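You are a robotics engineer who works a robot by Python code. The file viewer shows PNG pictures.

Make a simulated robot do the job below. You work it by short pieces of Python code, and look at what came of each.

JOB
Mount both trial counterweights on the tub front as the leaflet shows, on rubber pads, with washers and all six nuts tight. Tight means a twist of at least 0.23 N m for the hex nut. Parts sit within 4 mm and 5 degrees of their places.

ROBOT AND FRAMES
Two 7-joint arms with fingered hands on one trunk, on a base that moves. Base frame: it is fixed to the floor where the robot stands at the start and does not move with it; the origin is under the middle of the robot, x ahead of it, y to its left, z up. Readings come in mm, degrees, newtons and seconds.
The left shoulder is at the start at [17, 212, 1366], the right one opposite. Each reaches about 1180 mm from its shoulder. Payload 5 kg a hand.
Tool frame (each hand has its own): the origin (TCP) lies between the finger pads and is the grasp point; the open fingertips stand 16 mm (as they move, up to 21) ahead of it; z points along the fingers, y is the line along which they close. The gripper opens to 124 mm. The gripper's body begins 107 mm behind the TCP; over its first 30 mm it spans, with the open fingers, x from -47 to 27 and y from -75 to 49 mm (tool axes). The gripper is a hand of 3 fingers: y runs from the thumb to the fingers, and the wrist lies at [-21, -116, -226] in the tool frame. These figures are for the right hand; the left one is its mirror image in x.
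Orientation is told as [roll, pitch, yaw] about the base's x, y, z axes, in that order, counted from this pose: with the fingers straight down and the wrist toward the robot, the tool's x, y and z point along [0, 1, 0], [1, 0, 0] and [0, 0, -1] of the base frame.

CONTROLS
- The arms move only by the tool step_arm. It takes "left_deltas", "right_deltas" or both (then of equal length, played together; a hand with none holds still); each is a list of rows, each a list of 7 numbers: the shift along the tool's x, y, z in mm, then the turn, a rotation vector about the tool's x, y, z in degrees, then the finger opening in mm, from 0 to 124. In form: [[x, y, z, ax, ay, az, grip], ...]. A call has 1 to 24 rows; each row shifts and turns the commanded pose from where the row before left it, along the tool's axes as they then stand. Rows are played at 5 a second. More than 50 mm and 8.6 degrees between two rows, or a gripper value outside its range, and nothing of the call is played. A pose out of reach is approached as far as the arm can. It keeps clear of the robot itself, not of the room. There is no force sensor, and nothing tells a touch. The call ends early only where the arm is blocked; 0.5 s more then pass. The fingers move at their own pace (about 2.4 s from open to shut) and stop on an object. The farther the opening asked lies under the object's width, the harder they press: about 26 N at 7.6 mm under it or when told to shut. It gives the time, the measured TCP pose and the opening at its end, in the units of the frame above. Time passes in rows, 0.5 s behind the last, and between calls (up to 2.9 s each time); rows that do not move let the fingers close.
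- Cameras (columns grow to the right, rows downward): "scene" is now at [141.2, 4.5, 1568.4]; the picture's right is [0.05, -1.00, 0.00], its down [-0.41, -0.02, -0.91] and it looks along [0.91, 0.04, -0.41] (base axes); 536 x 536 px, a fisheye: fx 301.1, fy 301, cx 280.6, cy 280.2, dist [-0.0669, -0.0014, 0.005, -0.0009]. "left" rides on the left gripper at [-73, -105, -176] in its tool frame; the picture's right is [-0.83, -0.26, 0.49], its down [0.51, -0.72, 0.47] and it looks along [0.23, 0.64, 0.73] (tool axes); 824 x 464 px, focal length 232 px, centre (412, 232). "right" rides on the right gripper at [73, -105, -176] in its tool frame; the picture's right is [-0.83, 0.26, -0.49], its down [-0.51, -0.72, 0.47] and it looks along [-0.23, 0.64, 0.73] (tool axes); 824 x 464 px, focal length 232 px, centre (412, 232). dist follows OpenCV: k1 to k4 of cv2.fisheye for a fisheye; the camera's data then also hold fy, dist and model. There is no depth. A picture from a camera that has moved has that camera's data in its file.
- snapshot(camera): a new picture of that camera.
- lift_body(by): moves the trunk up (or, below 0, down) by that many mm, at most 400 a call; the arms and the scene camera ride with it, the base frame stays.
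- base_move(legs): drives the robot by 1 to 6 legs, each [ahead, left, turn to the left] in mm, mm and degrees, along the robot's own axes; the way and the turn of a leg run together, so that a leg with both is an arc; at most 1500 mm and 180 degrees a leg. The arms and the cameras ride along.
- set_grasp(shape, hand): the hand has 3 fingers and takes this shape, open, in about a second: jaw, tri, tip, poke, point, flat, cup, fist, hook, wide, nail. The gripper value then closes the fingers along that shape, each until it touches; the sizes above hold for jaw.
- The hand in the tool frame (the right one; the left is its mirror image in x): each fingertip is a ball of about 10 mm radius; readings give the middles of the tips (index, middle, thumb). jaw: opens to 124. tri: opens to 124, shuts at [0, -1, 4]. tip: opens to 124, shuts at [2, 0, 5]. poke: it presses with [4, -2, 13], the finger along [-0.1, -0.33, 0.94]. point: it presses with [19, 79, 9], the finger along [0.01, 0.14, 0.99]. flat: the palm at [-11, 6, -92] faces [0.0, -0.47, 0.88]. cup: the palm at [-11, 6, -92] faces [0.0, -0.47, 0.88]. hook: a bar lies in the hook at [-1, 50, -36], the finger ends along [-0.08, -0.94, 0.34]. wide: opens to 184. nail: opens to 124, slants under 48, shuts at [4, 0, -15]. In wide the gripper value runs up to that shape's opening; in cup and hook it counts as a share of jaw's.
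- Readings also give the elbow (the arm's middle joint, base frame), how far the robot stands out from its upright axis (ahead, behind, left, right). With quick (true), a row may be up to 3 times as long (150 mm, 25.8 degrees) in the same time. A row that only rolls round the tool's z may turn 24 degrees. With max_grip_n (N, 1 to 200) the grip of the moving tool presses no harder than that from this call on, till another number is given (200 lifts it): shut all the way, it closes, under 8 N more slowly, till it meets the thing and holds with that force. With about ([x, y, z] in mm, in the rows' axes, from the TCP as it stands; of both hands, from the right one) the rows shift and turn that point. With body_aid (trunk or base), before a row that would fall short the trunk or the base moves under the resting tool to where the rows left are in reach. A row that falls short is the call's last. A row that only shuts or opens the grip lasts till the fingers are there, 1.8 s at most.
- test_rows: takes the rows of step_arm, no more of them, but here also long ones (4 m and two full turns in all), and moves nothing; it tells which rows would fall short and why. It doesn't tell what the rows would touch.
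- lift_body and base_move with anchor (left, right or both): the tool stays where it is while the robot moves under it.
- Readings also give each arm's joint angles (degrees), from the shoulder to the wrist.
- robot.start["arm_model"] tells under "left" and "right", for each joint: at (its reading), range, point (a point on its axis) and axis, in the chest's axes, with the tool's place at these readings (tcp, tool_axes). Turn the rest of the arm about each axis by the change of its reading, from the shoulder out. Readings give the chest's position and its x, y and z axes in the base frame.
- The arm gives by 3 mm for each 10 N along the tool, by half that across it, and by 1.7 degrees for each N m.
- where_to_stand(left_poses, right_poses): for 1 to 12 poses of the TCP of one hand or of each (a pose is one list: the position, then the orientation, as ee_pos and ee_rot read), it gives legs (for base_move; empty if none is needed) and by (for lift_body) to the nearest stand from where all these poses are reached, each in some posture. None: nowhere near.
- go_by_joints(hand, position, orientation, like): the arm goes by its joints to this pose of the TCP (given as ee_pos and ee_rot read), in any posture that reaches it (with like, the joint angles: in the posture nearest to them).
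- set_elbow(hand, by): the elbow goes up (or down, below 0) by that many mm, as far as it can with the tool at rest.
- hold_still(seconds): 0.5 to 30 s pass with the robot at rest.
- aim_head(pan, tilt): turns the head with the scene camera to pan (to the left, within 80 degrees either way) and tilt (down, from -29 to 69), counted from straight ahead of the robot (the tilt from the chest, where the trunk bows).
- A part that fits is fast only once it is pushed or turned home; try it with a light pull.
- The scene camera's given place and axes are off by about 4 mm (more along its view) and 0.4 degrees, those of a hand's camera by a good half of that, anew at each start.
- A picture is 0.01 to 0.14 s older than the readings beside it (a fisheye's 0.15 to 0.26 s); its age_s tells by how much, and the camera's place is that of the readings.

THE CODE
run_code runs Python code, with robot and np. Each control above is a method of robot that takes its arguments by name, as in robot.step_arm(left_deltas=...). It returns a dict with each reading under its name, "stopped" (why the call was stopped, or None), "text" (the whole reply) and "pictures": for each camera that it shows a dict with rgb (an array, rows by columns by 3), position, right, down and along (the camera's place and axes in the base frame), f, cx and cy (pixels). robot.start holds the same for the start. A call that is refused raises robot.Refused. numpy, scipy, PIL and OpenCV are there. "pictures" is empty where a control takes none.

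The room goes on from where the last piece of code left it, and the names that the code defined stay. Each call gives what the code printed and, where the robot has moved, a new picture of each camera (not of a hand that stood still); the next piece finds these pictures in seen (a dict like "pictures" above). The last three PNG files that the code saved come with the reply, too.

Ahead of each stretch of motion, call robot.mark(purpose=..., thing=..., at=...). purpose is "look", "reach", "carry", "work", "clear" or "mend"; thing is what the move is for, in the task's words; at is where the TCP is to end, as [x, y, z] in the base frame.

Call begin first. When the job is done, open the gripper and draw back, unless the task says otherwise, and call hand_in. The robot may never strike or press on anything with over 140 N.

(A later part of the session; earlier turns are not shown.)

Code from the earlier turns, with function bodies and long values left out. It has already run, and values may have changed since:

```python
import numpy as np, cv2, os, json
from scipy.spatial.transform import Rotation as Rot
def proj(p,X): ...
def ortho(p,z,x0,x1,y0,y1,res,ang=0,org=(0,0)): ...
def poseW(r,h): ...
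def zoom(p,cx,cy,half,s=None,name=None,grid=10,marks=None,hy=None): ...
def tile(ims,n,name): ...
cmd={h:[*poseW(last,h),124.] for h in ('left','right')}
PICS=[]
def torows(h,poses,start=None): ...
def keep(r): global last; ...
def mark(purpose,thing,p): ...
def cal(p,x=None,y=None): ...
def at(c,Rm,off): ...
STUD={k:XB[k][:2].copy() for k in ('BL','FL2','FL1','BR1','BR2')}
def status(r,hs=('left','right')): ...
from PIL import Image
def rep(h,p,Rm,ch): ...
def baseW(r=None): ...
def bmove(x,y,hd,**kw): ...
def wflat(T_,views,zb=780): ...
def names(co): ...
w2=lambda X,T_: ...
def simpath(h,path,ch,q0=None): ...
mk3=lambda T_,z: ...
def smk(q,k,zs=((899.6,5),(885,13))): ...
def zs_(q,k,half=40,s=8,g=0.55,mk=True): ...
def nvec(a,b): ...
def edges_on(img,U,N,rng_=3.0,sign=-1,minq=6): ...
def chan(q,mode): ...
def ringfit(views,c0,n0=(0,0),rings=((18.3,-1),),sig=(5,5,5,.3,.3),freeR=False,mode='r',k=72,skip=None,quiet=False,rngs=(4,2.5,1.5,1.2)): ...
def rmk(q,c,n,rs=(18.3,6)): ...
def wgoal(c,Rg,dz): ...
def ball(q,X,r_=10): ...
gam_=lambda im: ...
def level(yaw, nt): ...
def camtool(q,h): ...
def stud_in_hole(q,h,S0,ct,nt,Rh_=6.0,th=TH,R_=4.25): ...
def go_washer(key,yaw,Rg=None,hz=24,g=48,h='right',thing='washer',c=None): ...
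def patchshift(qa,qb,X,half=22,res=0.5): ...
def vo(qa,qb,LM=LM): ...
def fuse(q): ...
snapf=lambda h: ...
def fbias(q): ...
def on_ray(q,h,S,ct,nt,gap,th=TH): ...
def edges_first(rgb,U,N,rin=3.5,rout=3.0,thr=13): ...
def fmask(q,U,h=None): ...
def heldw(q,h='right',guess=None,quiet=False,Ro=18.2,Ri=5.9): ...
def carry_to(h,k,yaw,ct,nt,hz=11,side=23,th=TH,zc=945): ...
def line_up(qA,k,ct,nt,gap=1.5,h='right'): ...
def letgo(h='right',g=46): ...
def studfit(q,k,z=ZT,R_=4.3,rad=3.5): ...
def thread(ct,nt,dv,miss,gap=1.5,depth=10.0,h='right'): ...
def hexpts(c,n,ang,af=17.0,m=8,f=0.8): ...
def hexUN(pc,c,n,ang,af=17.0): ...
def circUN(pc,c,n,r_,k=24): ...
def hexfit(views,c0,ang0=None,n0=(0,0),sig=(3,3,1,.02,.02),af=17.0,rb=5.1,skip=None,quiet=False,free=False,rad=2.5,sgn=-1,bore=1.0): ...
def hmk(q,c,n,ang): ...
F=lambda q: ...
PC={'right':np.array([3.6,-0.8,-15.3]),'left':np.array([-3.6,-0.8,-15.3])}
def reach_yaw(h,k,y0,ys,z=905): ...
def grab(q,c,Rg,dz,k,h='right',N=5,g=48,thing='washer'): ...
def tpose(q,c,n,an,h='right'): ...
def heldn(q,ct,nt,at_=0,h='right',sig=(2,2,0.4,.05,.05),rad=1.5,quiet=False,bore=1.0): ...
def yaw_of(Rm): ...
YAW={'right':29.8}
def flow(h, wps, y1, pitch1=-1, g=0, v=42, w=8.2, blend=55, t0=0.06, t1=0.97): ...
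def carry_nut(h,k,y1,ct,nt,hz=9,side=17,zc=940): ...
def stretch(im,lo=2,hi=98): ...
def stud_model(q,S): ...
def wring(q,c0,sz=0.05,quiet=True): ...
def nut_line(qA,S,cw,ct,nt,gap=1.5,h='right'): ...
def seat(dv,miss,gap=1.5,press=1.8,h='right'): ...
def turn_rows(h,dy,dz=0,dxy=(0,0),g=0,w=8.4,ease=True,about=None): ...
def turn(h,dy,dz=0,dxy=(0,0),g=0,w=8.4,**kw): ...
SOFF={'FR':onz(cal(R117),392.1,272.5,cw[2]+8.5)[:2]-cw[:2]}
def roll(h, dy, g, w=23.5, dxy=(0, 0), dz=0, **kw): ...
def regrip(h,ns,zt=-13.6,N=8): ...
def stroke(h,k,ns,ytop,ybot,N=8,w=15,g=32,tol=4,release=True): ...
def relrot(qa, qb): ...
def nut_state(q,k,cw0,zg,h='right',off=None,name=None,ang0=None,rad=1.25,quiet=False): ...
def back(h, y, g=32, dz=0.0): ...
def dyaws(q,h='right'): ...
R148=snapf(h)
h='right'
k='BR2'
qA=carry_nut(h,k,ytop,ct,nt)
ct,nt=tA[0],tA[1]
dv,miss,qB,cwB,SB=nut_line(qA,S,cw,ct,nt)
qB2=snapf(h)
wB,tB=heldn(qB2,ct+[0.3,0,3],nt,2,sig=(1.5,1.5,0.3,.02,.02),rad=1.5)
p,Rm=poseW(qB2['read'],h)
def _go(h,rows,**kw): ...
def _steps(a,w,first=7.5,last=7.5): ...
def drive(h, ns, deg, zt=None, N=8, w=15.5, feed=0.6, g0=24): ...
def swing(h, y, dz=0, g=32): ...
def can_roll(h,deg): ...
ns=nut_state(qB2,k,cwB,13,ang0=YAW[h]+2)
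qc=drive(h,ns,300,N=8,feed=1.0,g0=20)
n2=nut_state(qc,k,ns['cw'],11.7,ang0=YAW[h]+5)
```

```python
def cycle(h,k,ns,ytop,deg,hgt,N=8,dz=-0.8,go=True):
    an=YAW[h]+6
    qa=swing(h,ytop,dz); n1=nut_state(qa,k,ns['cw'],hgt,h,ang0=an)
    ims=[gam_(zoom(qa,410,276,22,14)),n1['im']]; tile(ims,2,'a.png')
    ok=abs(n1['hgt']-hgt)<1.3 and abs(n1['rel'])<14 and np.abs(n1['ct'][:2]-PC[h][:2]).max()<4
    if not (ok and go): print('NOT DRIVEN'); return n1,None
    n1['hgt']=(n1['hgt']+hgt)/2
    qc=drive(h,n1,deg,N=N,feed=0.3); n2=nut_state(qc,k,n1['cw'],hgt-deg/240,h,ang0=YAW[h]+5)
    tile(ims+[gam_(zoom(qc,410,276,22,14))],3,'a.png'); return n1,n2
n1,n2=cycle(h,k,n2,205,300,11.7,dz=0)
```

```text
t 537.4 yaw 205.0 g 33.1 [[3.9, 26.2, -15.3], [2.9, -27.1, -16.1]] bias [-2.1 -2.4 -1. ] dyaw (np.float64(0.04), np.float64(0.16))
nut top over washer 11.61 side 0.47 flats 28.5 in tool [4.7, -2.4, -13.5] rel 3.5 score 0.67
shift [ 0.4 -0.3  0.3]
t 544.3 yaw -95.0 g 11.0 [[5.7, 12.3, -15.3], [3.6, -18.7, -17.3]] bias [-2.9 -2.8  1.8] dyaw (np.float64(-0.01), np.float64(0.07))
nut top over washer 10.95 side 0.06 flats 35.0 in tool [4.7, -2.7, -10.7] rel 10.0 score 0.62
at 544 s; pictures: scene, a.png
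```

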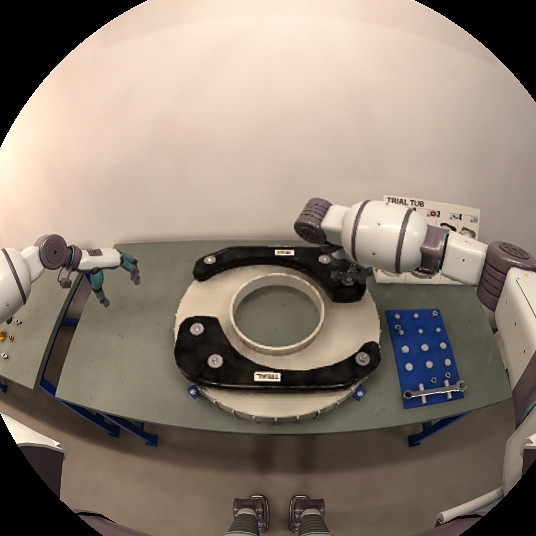

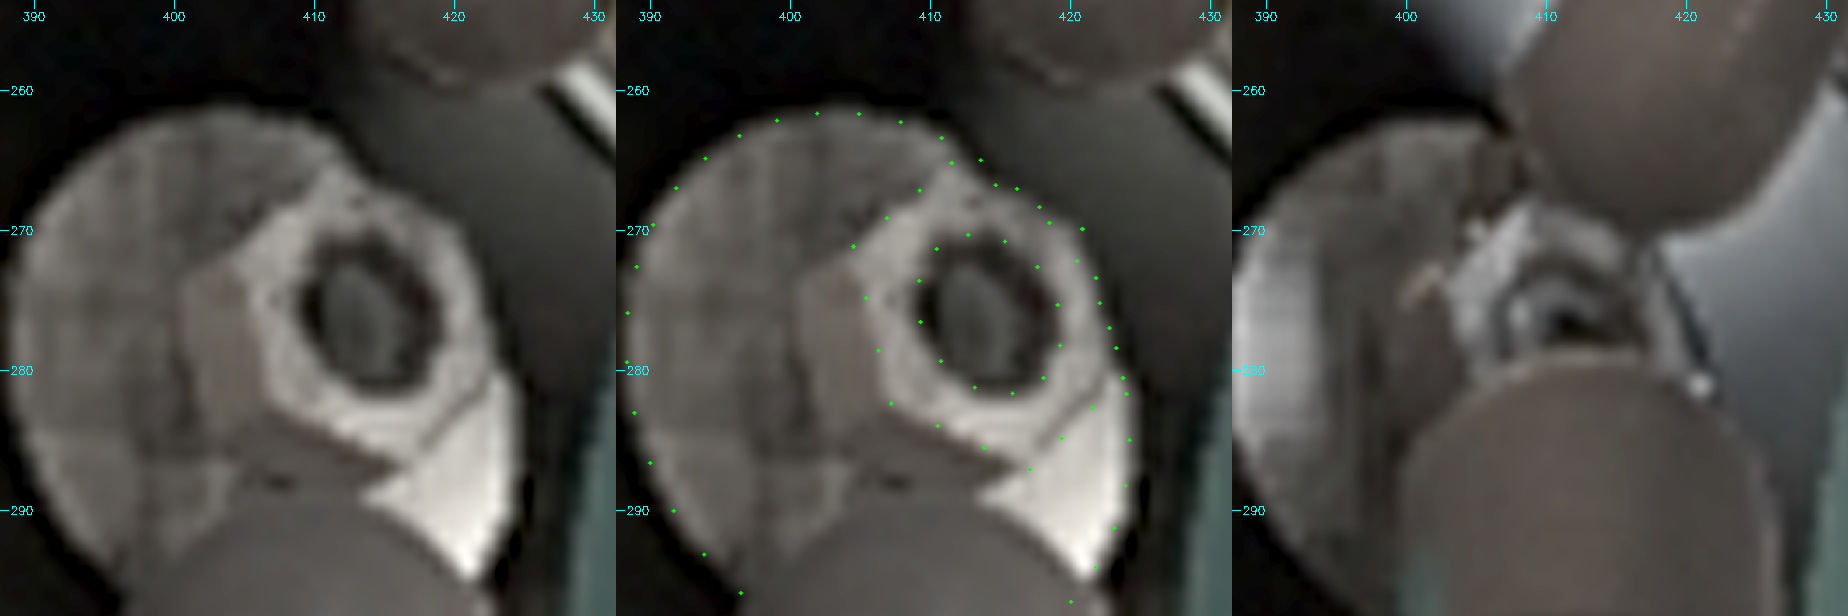

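```python
n1,n2=cycle(h,k,n2,205,300,10.45,dz=-0.5)
if n2 is not None: n1,n2=cycle(h,k,n2,205,300,9.2,dz=-0.3)
```

```text
t 549.9 yaw 205.0 g 32.7 [[4.0, 25.3, -14.0], [3.3, -27.0, -16.0]] bias [-1.4 -1.8  0.2] dyaw (np.float64(-0.05), np.float64(-0.01))
nut top over washer 10.36 side 0.47 flats 28.5 in tool [4.1, -1.5, -12.1] rel 3.6 score 0.64
shift [-0.2  0.6  1.7]
t 556.3 yaw -95.0 g 9.6 [[6.5, 13.1, -13.7], [2.8, -18.9, -16.4]] bias [-2.  -2.9  2.1] dyaw (np.float64(0.12), np.float64(0.16))
nut top over washer 9.92 side 1.0 flats 30.0 in tool [5.0, -2.4, -11.8] rel 4.9 score 0.51
t 561.9 yaw 205.0 g 32.6 [[3.7, 26.7, -15.3], [2.4, -27.3, -16.4]] bias [-2.4 -2.6 -0.8] dyaw (np.float64(0.16), np.float64(0.14))
nut top over washer 9.12 side 0.47 flats 33.5 in tool [3.9, -2.9, -14.2] rel 8.3 score 0.6
shift [-0.4 -0.8 -0.7]
t 568.4 yaw -95.0 g 9.4 [[6.4, 12.7, -14.2], [2.8, -18.8, -16.6]] bias [-2.5 -2.   2.7] dyaw (np.float64(-0.15), np.float64(-0.17))
nut top over washer 9.68 side 0.42 flats 37.5 in tool [4.2, -2.2, -10.9] rel 12.6 score 0.53
at 568 s; pictures: scene, a.png
```

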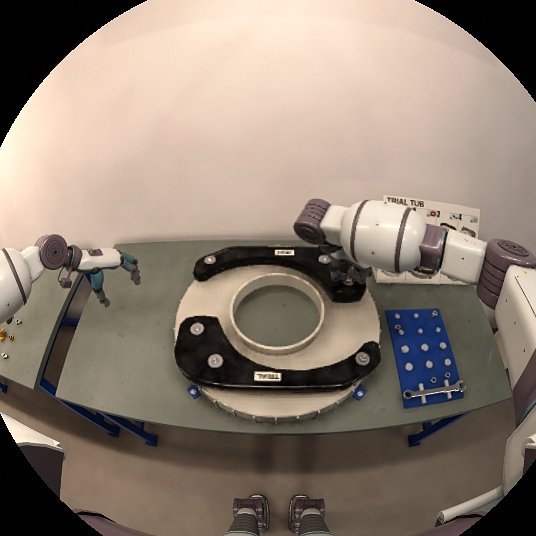

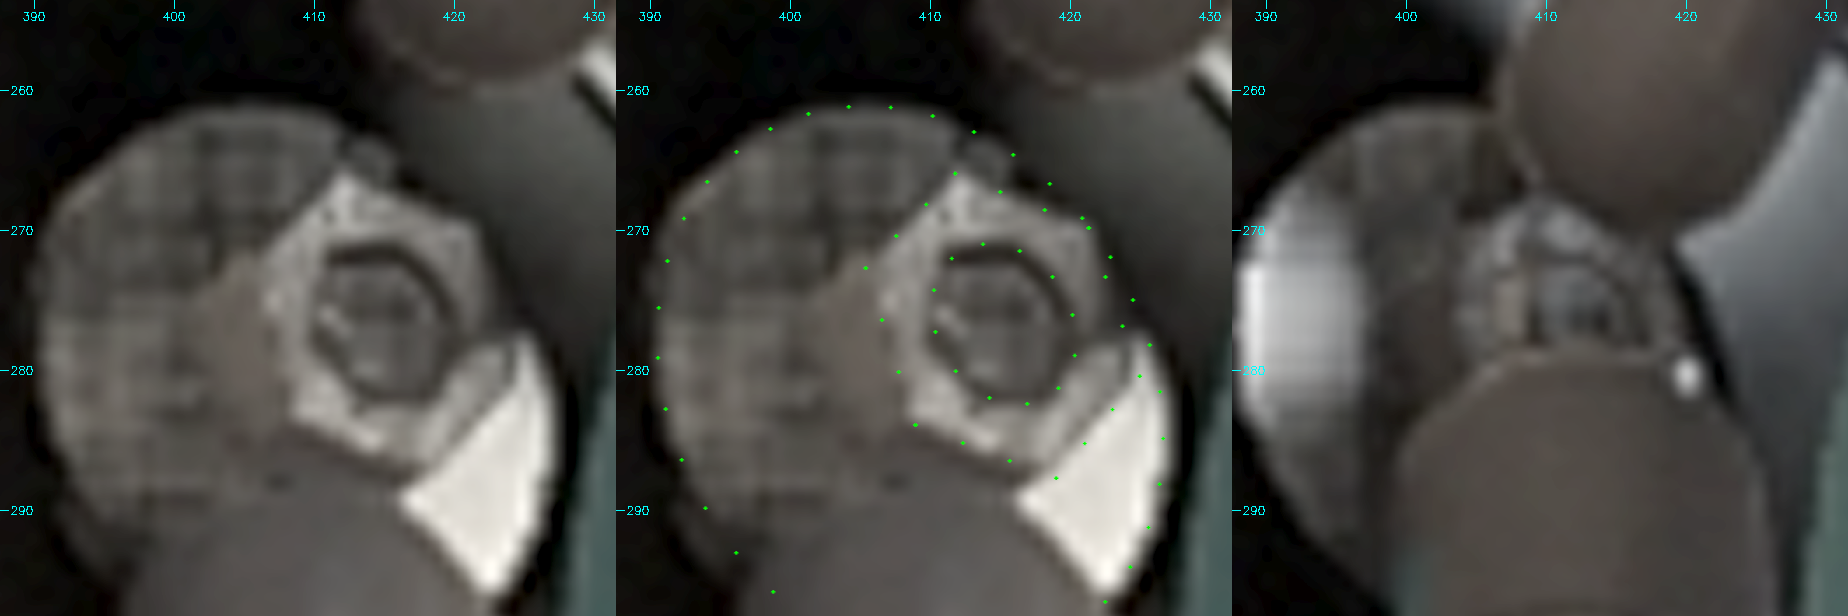

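```python
n1,n2=cycle(h,k,n2,145,175,7.9,dz=0.3,N=9)
if n2 is not None:
    qd=swing(h,YAW[h],g=28); n3=nut_state(qd,k,n2['cw'],7.3)
    tile([n1['im'],n2['im'],n3['im']],3,'a.png'); Image.fromarray(gam_(zoom(qd,410,276,22,14))).save('b.png')
```

```text
t 573.7 yaw 145.0 g 32.4 [[3.7, 27.6, -13.6], [2.5, -27.0, -17.3]] bias [-3.2 -2.5 -0.5] dyaw (np.float64(0.27), np.float64(0.32))
nut top over washer 8.81 side 0.35 flats 31.0 in tool [3.9, -2.9, -12.9] rel 5.7 score 0.57
shift [-0.4 -0.8 -0.1]
t 578.6 yaw -30.0 g 9.1 [[5.3, 12.8, -13.8], [0.0, -19.3, -16.9]] bias [-2.7 -3.   1.8] dyaw (np.float64(0.02), np.float64(0.04))
nut top over washer 6.02 side 0.96 flats 37.5 in tool [5.2, -3.1, -8.0] rel 7.5 score 0.48
t 579.9 yaw -30.0 g 29.9 [[4.3, 23.3, -14.3], [1.7, -25.5, -17.3]] bias [-1.2 -2.1  0.3] dyaw (np.float64(0.11), np.float64(0.12))
nut top over washer 6.73 side 1.48 flats 40.0 in tool [3.9, -2.8, -10.2] rel 9.9 score 0.42
at 580 s; pictures: scene, right, a.png, b.png
```

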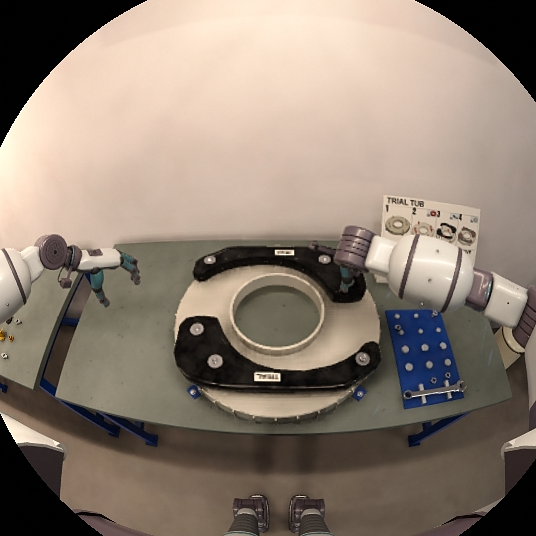

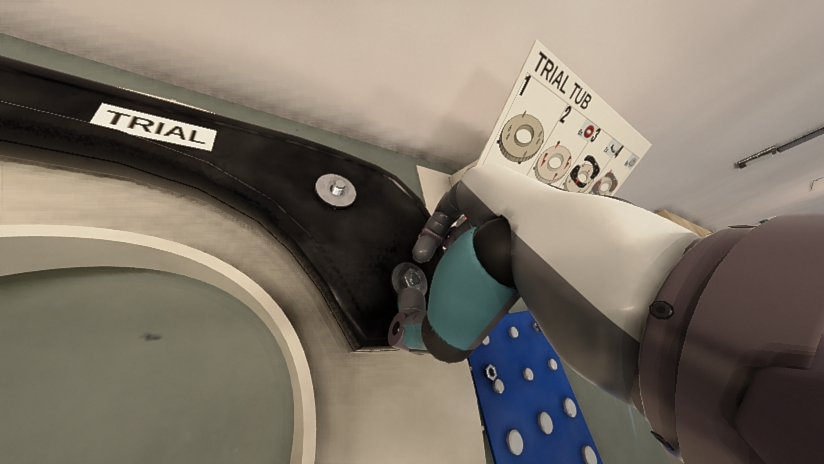

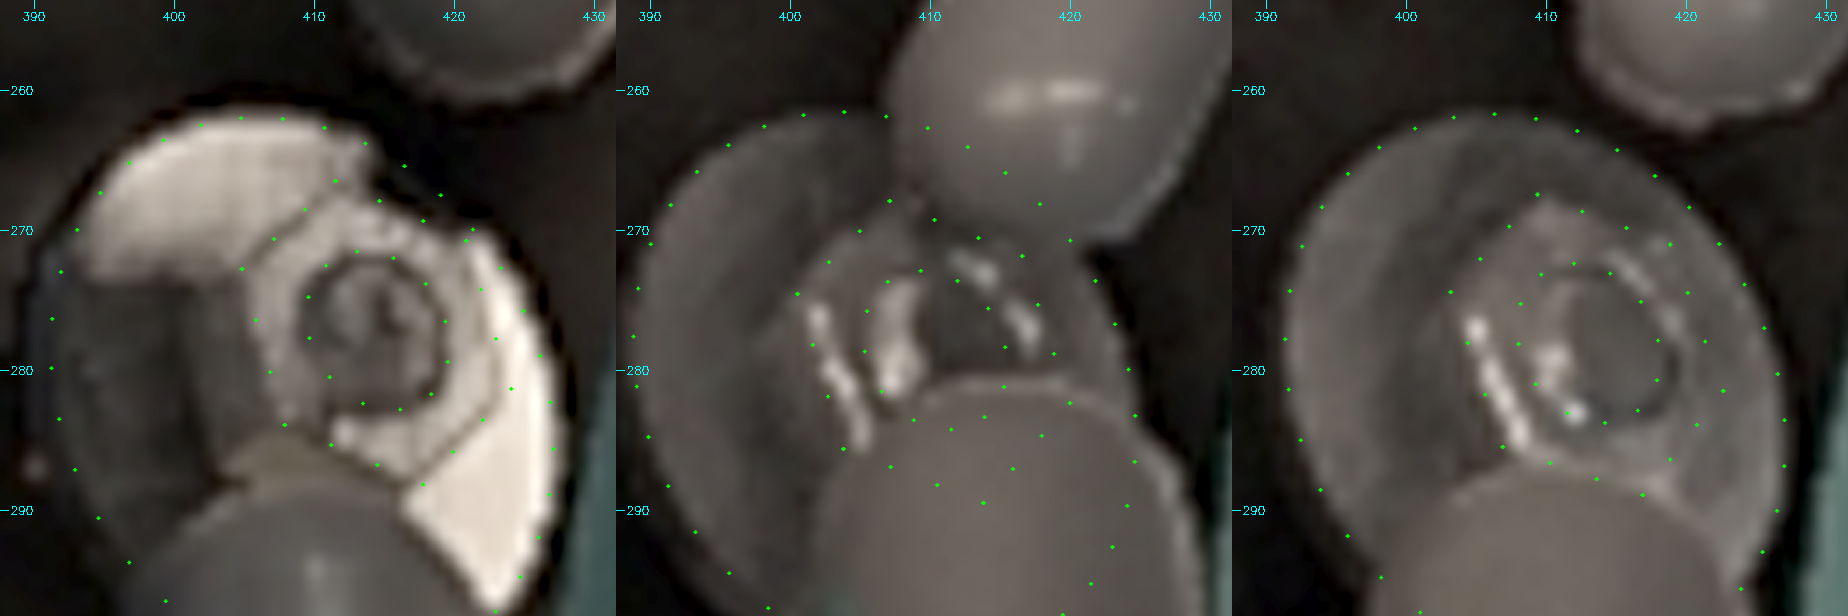

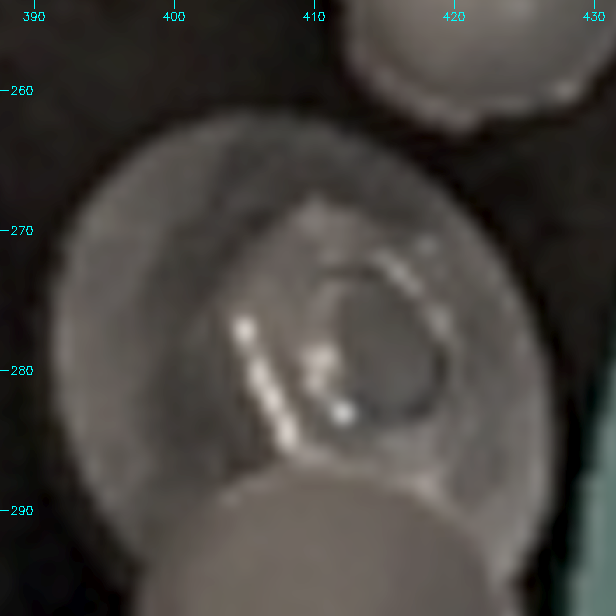

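```python
def unwarp(q,c,z,half=16,res=0.05):
    return gam_(ortho(cal(q),z,c[0]-half,c[0]+half,c[1]-half,c[1]+half,res))
ca=wring(R148,np.r_[STUD['FR'],891.8],sz=0.3); cb=n3['cw']
ua,ub=proj(cal(R148),ca+[0,0,6]),proj(cal(qd),cb+[0,0,6])
tile([stretch(zoom(R148,ua[0],ua[1],20,20)) if False else gam_(zoom(R148,ua[0],ua[1],20,20)),gam_(zoom(qd,ub[0],ub[1],20,20))],2,'a.png')
print(ua,ub)
```

```text
[412.5 274.1] [413.2 278.6]
at 580 s; pictures: a.png
```

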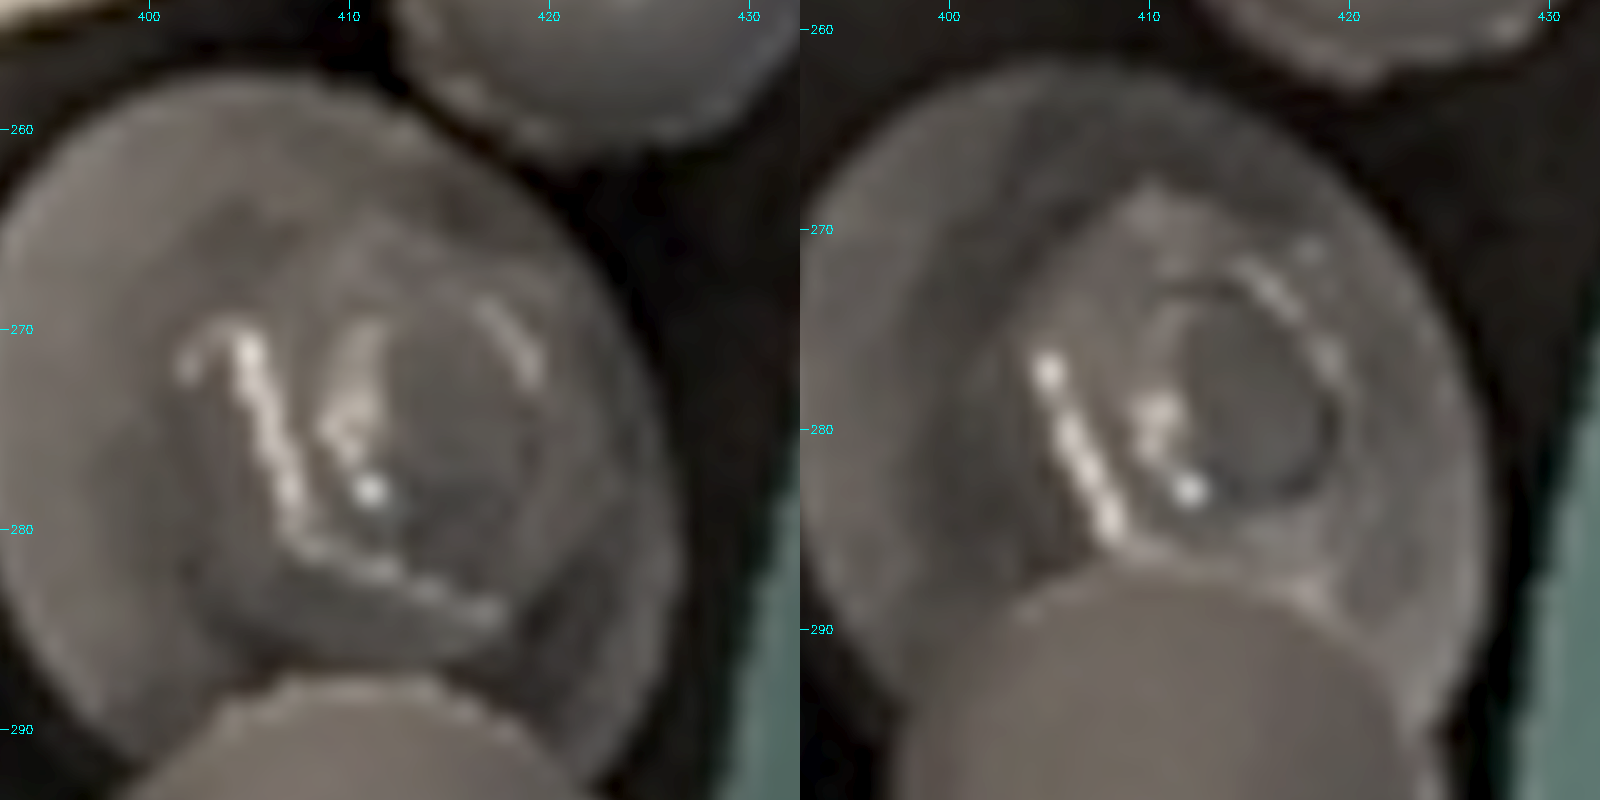

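```python
qa=swing(h,96,0.0,g=30); n1=nut_state(qa,k,n3['cw'],7.8,ang0=40); n1['hgt']=7.8
assert abs(n1['rel'])<14
n1['ct']=(np.r_[n1['cw'][:2]+SOFF[k]*0.7,n1['cw'][2]+7.8]-poseW(qa['read'],h)[0])@poseW(qa['read'],h)[1]; print(n1['ct'])
qc=drive(h,n1,150,N=10,feed=0.2)
qd=swing(h,YAW[h],g=28); n3=nut_state(qd,k,n1['cw'],7.3)
tile([n1['im'],gam_(zoom(qc,410,276,22,14)),n3['im']],3,'a.png'); Image.fromarray(gam_(zoom(qd,410,276,22,14))).save('b.png'); relrot(qc,qd)
```

```text
t 582.5 yaw 96.0 g 31.3 [[3.9, 25.2, -14.6], [1.7, -25.9, -17.4]] bias [-1.  -3.3 -1. ] dyaw (np.float64(0.09), np.float64(0.12))
nut top over washer 8.81 side 0.65 flats 42.5 in tool [7.5, -3.4, -13.5] rel 6.4 score 0.44
[  7.7  -3.  -12.5]
shift [ 3.4 -0.9 -0.3]
t 586.8 yaw -54.0 g 9.6 [[6.0, 12.3, -15.2], [2.6, -17.7, -16.4]] bias [-1.4 -3.6  2.2] dyaw (np.float64(0.3), np.float64(0.21))
t 588.1 yaw -54.0 g 29.1 [[4.6, 24.3, -14.6], [3.7, -25.5, -16.3]] bias [-2.  -1.5  0.7] dyaw (np.float64(0.23), np.float64(0.21))
nut top over washer 6.78 side 0.72 flats 17.5 in tool [6.6, -1.3, -9.7] rel 11.3 score 0.53
shift [-0.46, 1.82, -1.93] turn [-0.391, 0.586, -0.157] n 255 med 0.2
at 588 s; pictures: scene, right, a.png, b.png
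```

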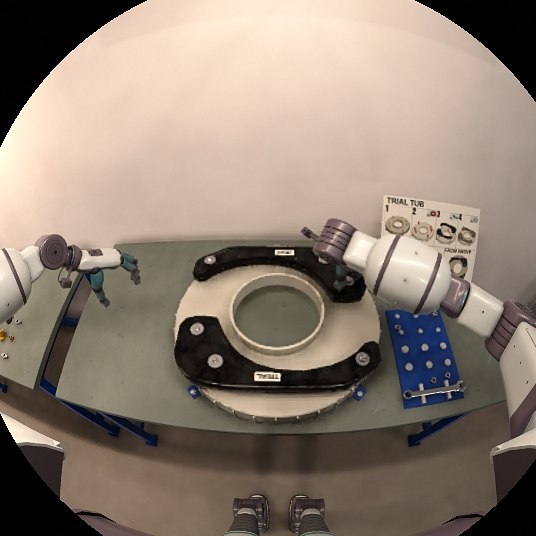

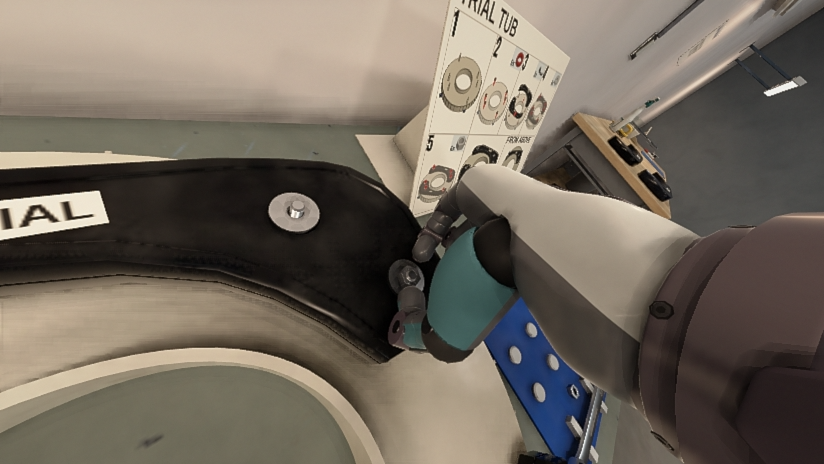

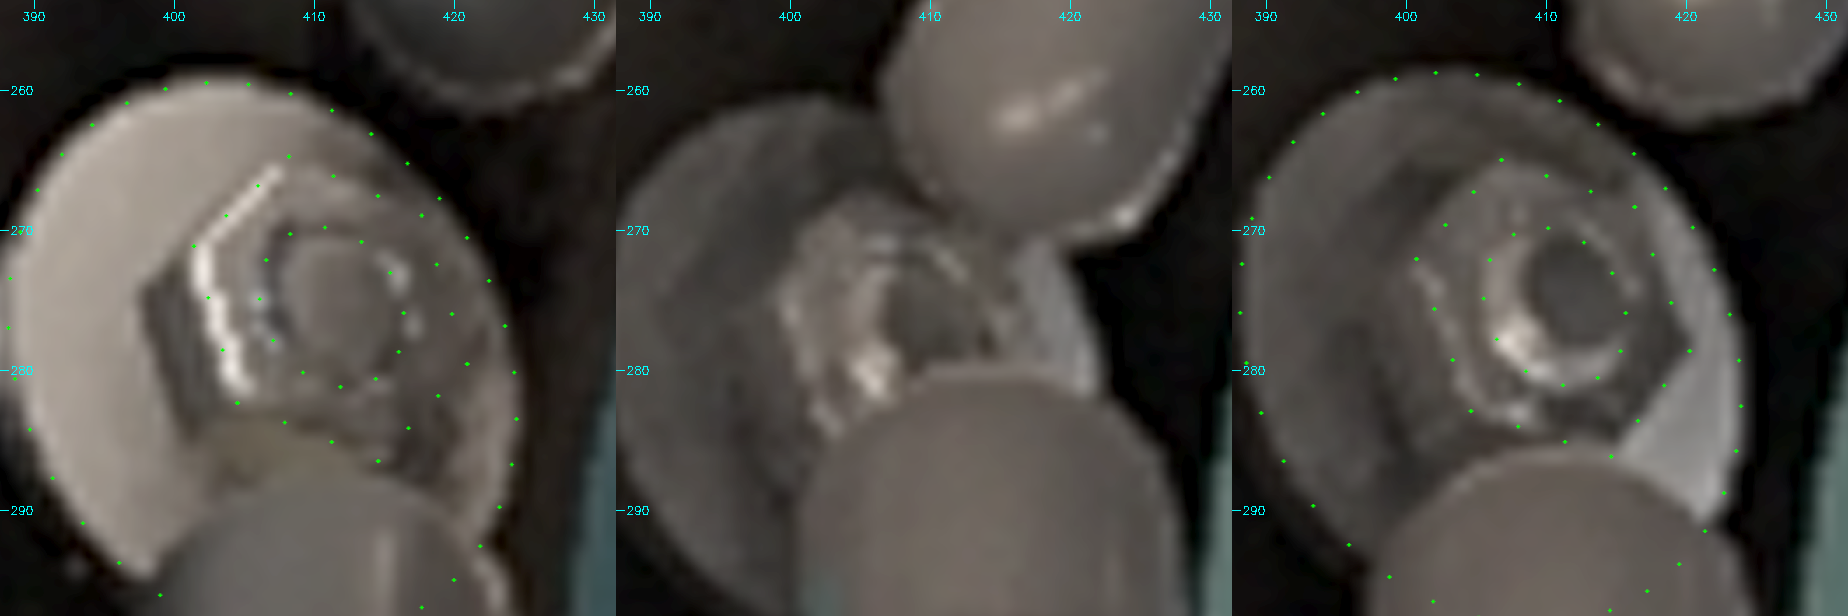

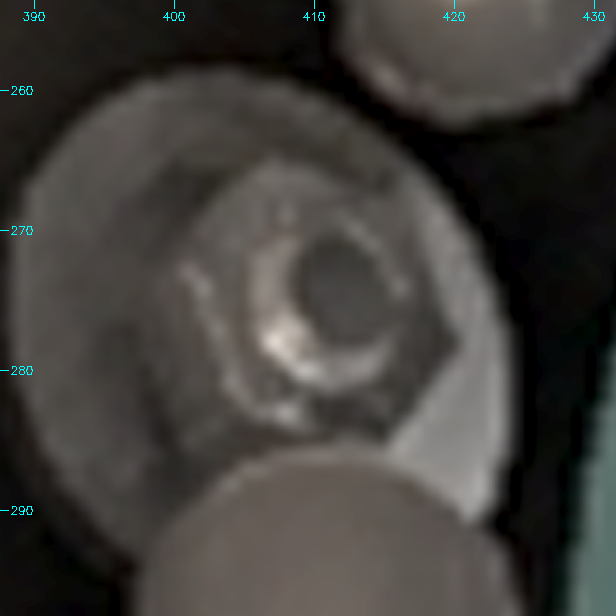

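```python
def pic(t,cam='right'): return fuse([q for q in PICS if q['cam']==cam and abs(q['read']['t']-t)<0.05][-1]) 
def axfit(k,obs,cw0,hg0,free_last=False):
    A=[];b=[]
    for q,deg,an in obs:
        s=nut_state(q,k,cw0,hg0-deg/240,ang0=an,quiet=True); o=cal(q)['position']; d=s['top']-o; d/=d[2]; X=s['top']-s['cw']
        # point on the ray at height H-deg/240:  X+d*(H-deg/240-X[2]) = (ox,oy)
        for i in (0,1):
            a=np.zeros(3); a[i]=1; a[2]=-d[i]; A.append(a); b.append(X[i]+d[i]*(-deg/240-X[2]))
    x,*_=np.linalg.lstsq(np.array(A),np.array(b),rcond=None); print('offset',np.round(x[:2],2),'start height',round(x[2],2),'res',np.round(np.array(A)@x-b,2)); return x
obs=[(pic(t),d,a) for t,d,a in [(537.4,300,30),(549.9,600,30),(561.9,900,32),(573.7,1200,31),(579.9,1372,40),(582.5,1372,41),(588.1,1515,17)]]
x=axfit(k,obs,n3['cw'],13.3); print('now',x[2]-1515/240)
print([(q['read']['t'],q['read']['right_grip_width'],round(yaw_of(poseW(q['read'],'right')[1]))) for q in PICS if q['cam']=='right' and 440<q['read']['t']<515])
```

```text
offset [-0.5  0.3] start height 13.46 res [-0.1 -0.1  0.1  0.1  0.1  0.1  0.2  0.1 -0.1 -0.3 -0.3  0.1 -0.   0.1]
now 7.145998968134052
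[(443.3, 10.5, 90), (447.5, 11.9, -60), (448.9, 32.9, -60), (453.1, 32.9, -116), (454.6, 11.7, -116), (459.5, 9.8, -55), (460.9, 33.2, -55), (464.9, 32.2, -110), (467.2, 11.6, -110), (472.4, 9.5, -55), (474.1, 33.1, -55), (478.1, 32.5, -110), (479.9, 10.8, -110), (482.4, 8.7, 150), (483.7, 8.6, 130), (485.3, 33.7, 130), (487.4, 10.0, 130), (489.3, 9.2, 70), (490.7, 10.3, 43), (492.8, 10.6, -49), (494.6, 34.1, -49), (498.5, 34.0, -110), (499.7, 18.1, -110), (501.9, 10.8, 155), (503.9, 10.7, 70), (505.1, 11.4, 45), (505.8, 14.9, 45), (507.4, 28.3, 20), (508.8, 7.6, 20), (510.1, 6.3, 6), (511.2, 6.2, -4), (512.2, 5.5, -14), (512.2, 5.5, -14), (513.6, 30.4, -15)]
at 588 s; pictures: none, as the robot has not moved
```

```python
c1=np.r_[STUD['FR'],891.8]
for t in (448.9,453.1,460.9,464.9,474.1,478.1,485.3,494.6,498.5,507.4,513.6):
    q_=pic(t); s=nut_state(q_,'FR',c1,max(7.3,12-(t-448)/10),quiet=True); print(t,round(yaw_of(poseW(q_['read'],'right')[1])),round(s['hgt'],2),round(s['an']%60,1),np.round(s['top']-s['cw'],2))
obs=[(pic(t),d,None) for t,d in [(448.9,305),(453.1,305),(460.9,600),(464.9,600),(474.1,900),(478.1,900),(485.3,1015)]]
x=axfit('FR',obs,c1,13.3)
```

```text
448.9 -60 11.4 5.0 [-0.2 -0.9 11.4]
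453.1 -116 11.19 7.5 [-0.9 -0.9 11.2]
460.9 -55 10.5 12.5 [-0.4 -0.8 10.5]
464.9 -110 10.5 12.5 [-0.8 -1.  10.5]
474.1 -55 9.36 12.5 [-0.2 -0.8  9.4]
478.1 -110 8.69 12.5 [-0.9 -0.9  8.7]
485.3 130 8.98 7.5 [-0.4 -0.8  9. ]
494.6 -49 7.42 12.5 [-0.5 -0.8  7.4]
498.5 -110 6.99 12.5 [-0.9 -0.9  7. ]
507.4 20 8.49 17.5 [-0.9 -0.5  8.5]
513.6 -15 7.39 50.0 [-0.6 -0.5  7.4]
offset [-0.4 -0.6] start height 13.23 res [-0.2 -0.1  0.  -0.  -0.1  0.1  0.3  0.2 -0.2 -0.2  0.1 -0.1  0.1  0.1]
at 588 s; pictures: none, as the robot has not moved
```

```python
SOFF[k]=np.array([-0.5,0.3]); SOFF['FR']=np.array([-0.4,-0.6])
def axis_ns(q,k,cw0,hg,h='right',ang0=None):
    s=nut_state(q,k,cw0,hg,h,ang0=ang0); p,Rm=poseW(q['read'],h); s['hgt']=hg; s['ct']=(np.r_[s['cw'][:2]+SOFF[k],s['cw'][2]+hg]-p)@Rm; return s
qa=swing(h,74,0.0,g=29); n1=axis_ns(qa,k,n3['cw'],7.3,ang0=17)
assert abs(n1['rel'])<12
qc=drive(h,n1,45,zt=-4.7-7.3,N=200,w=5,feed=0)
tile([n1['im'],gam_(zoom(qc,410,276,22,14))],2,'a.png'); print(dyaws(qa),fbias(qc)-fbias(qa))
```

```text
t 590.5 yaw 74.0 g 30.9 [[4.4, 25.2, -14.7], [3.6, -25.7, -17.7]] bias [-1.9 -2.  -0.2] dyaw (np.float64(-0.01), np.float64(0.01))
nut top over washer 7.18 side 0.3 flats 19.5 in tool [2.5, -0.5, -11.0] rel 5.5 score 0.5
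shift [-2.   1.5  0.9]
t 594.5 yaw 29.0 g 8.1 [[6.4, 12.8, -14.4], [0.1, -18.5, -16.0]] bias [-3.  -0.1  0.2] dyaw (np.float64(0.57), np.float64(0.67))
(np.float64(-0.01), np.float64(0.01)) [-1.1  1.9  0.5]
at 594 s; pictures: scene, right, a.png
```

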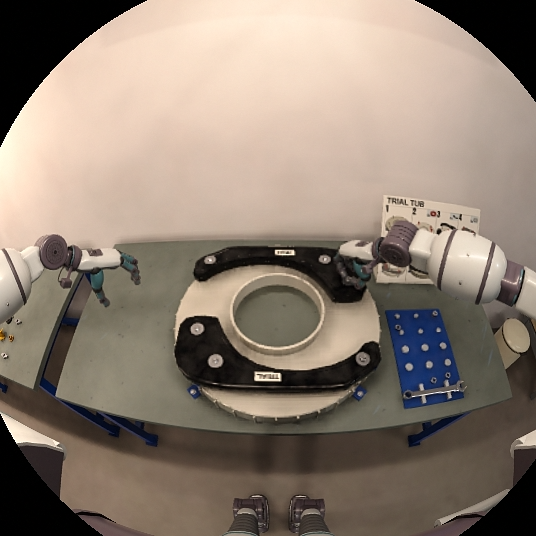

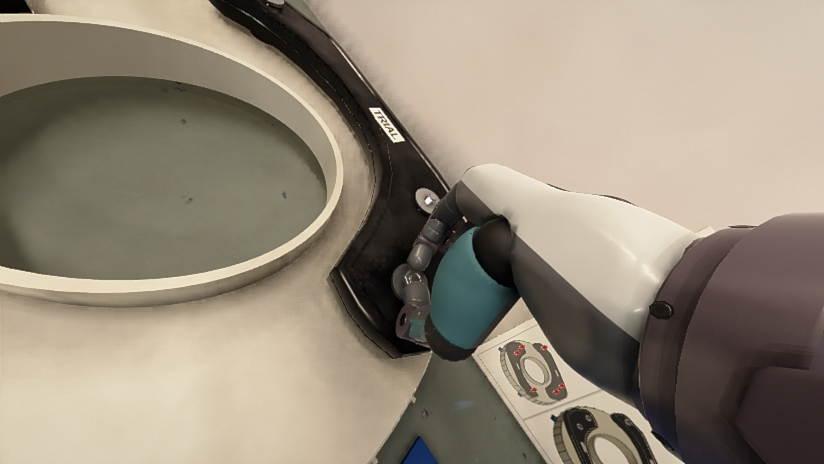

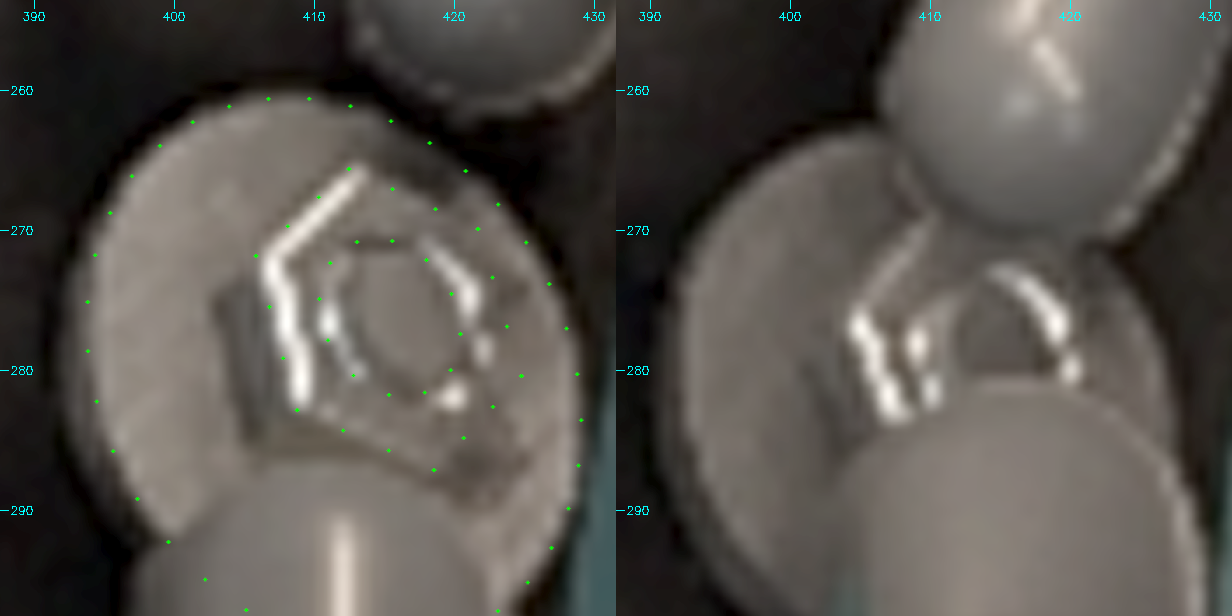

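```python
qe=drive(h,None,20,N=200,w=5,feed=0)
tile([gam_(zoom(qc,410,276,22,14)),gam_(zoom(qe,410,276,22,14))],2,'a.png'); print(fbias(qe)-fbias(qa))
```

```text
t 595.7 yaw 9.0 g 8.2 [[7.2, 13.1, -14.2], [2.1, -18.7, -15.1]] bias [-1.5 -4.   1.4] dyaw (np.float64(0.23), np.float64(0.38))
[ 0.4 -2.   1.7]
at 596 s; pictures: scene, right, a.png
```

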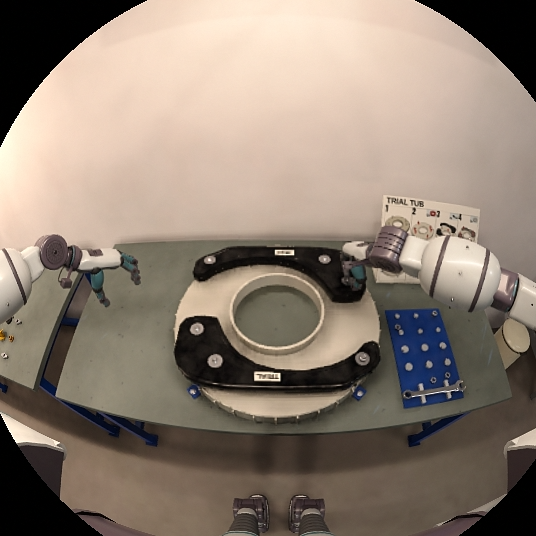

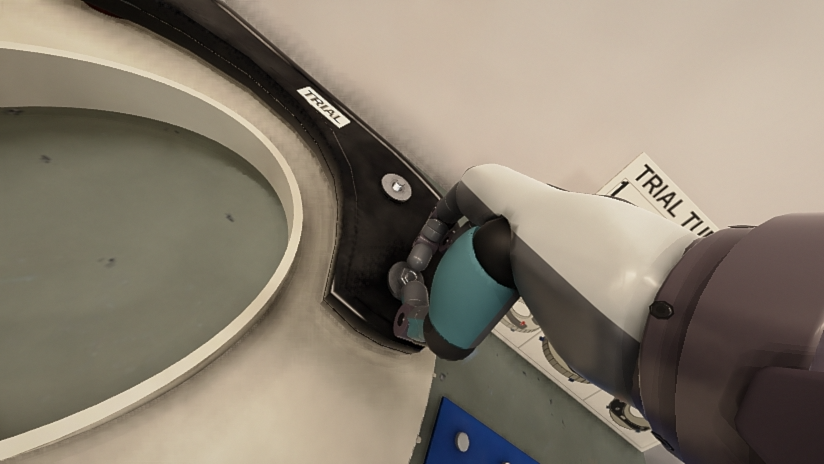

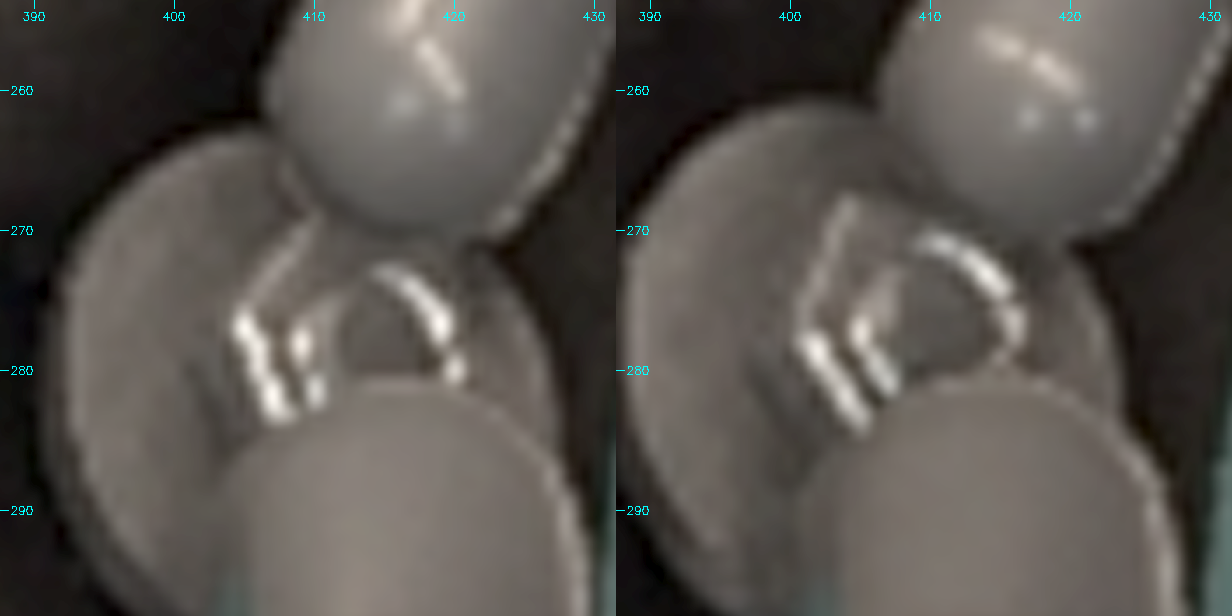

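```python
qa=swing(h,37,0.0,g=27); n1=axis_ns(qa,k,n1['cw'],7.2)
tile([n1['im'],gam_(zoom(qa,410,276,22,14))],2,'a.png'); print(n1['ct'])
```

```text
t 597.8 yaw 37.0 g 28.6 [[5.0, 23.9, -14.9], [3.2, -24.4, -16.2]] bias [-1.7 -1.6 -0.6] dyaw (np.float64(0.14), np.float64(0.11))
nut top over washer 7.08 side 0.29 flats 42.5 in tool [5.0, -3.1, -12.1] rel 5.4 score 0.47
[  4.8  -3.3 -12.2]
at 598 s; pictures: scene, right, a.png
```

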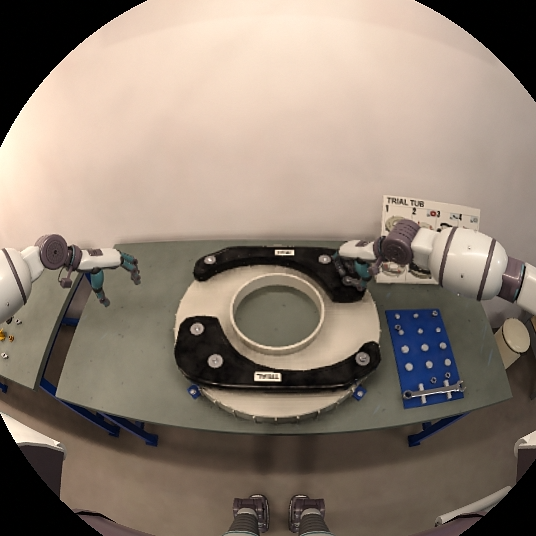

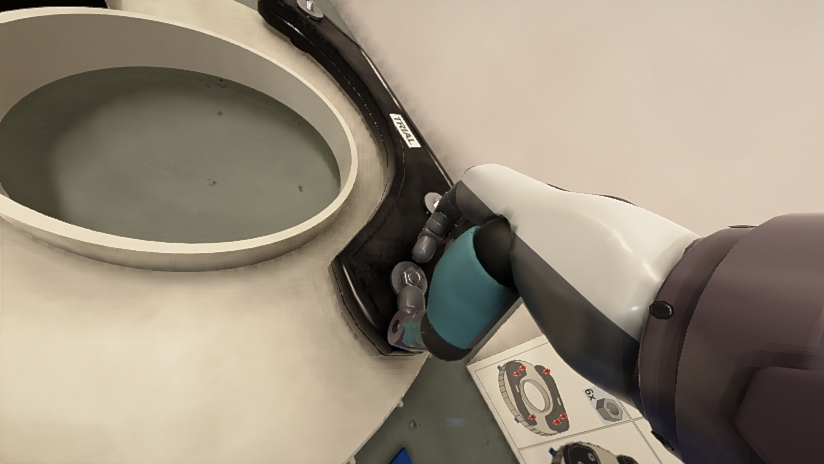

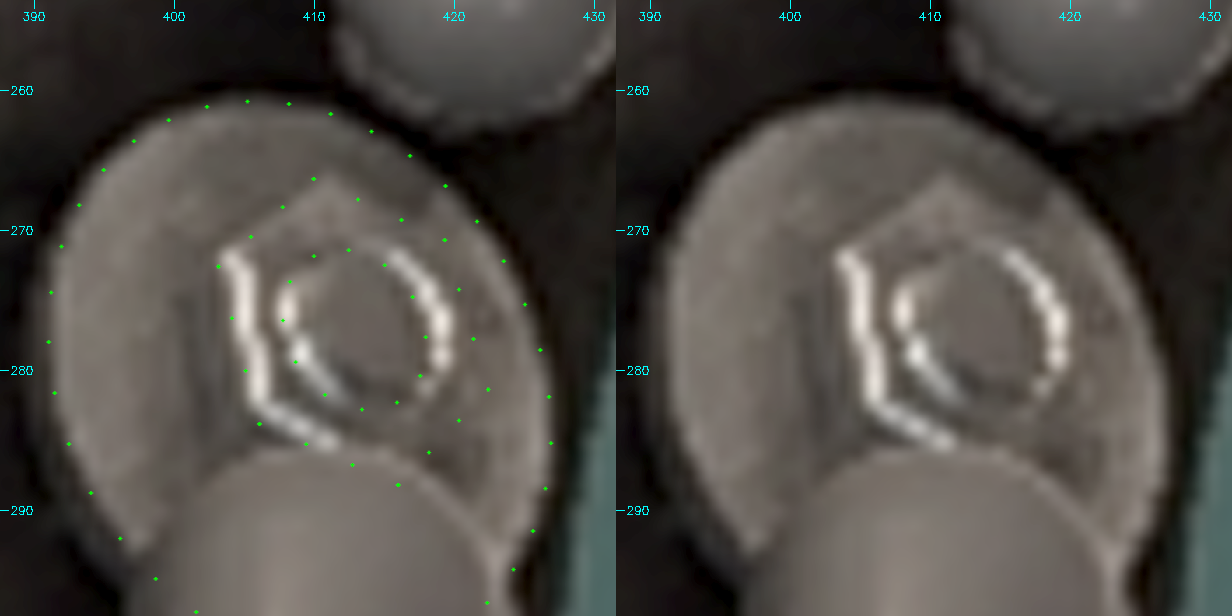

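```python
qc=drive(h,n1,12,zt=-4.7-7.2,N=200,w=4,feed=0)
tile([gam_(zoom(qa,410,276,22,14)),gam_(zoom(qc,410,276,22,14))],2,'a.png'); print(fbias(qc)-fbias(qa))
```

```text
shift [ 0.5 -1.2 -0.3]
t 599.9 yaw 25.0 g 8.7 [[12.0, 13.0, -13.5], [1.0, -16.5, -16.7]] bias [-1.7 -2.5  1.2] dyaw (np.float64(-0.16), np.float64(-0.16))
[ 0.  -0.9  1.8]
at 600 s; pictures: scene, right, a.png
```

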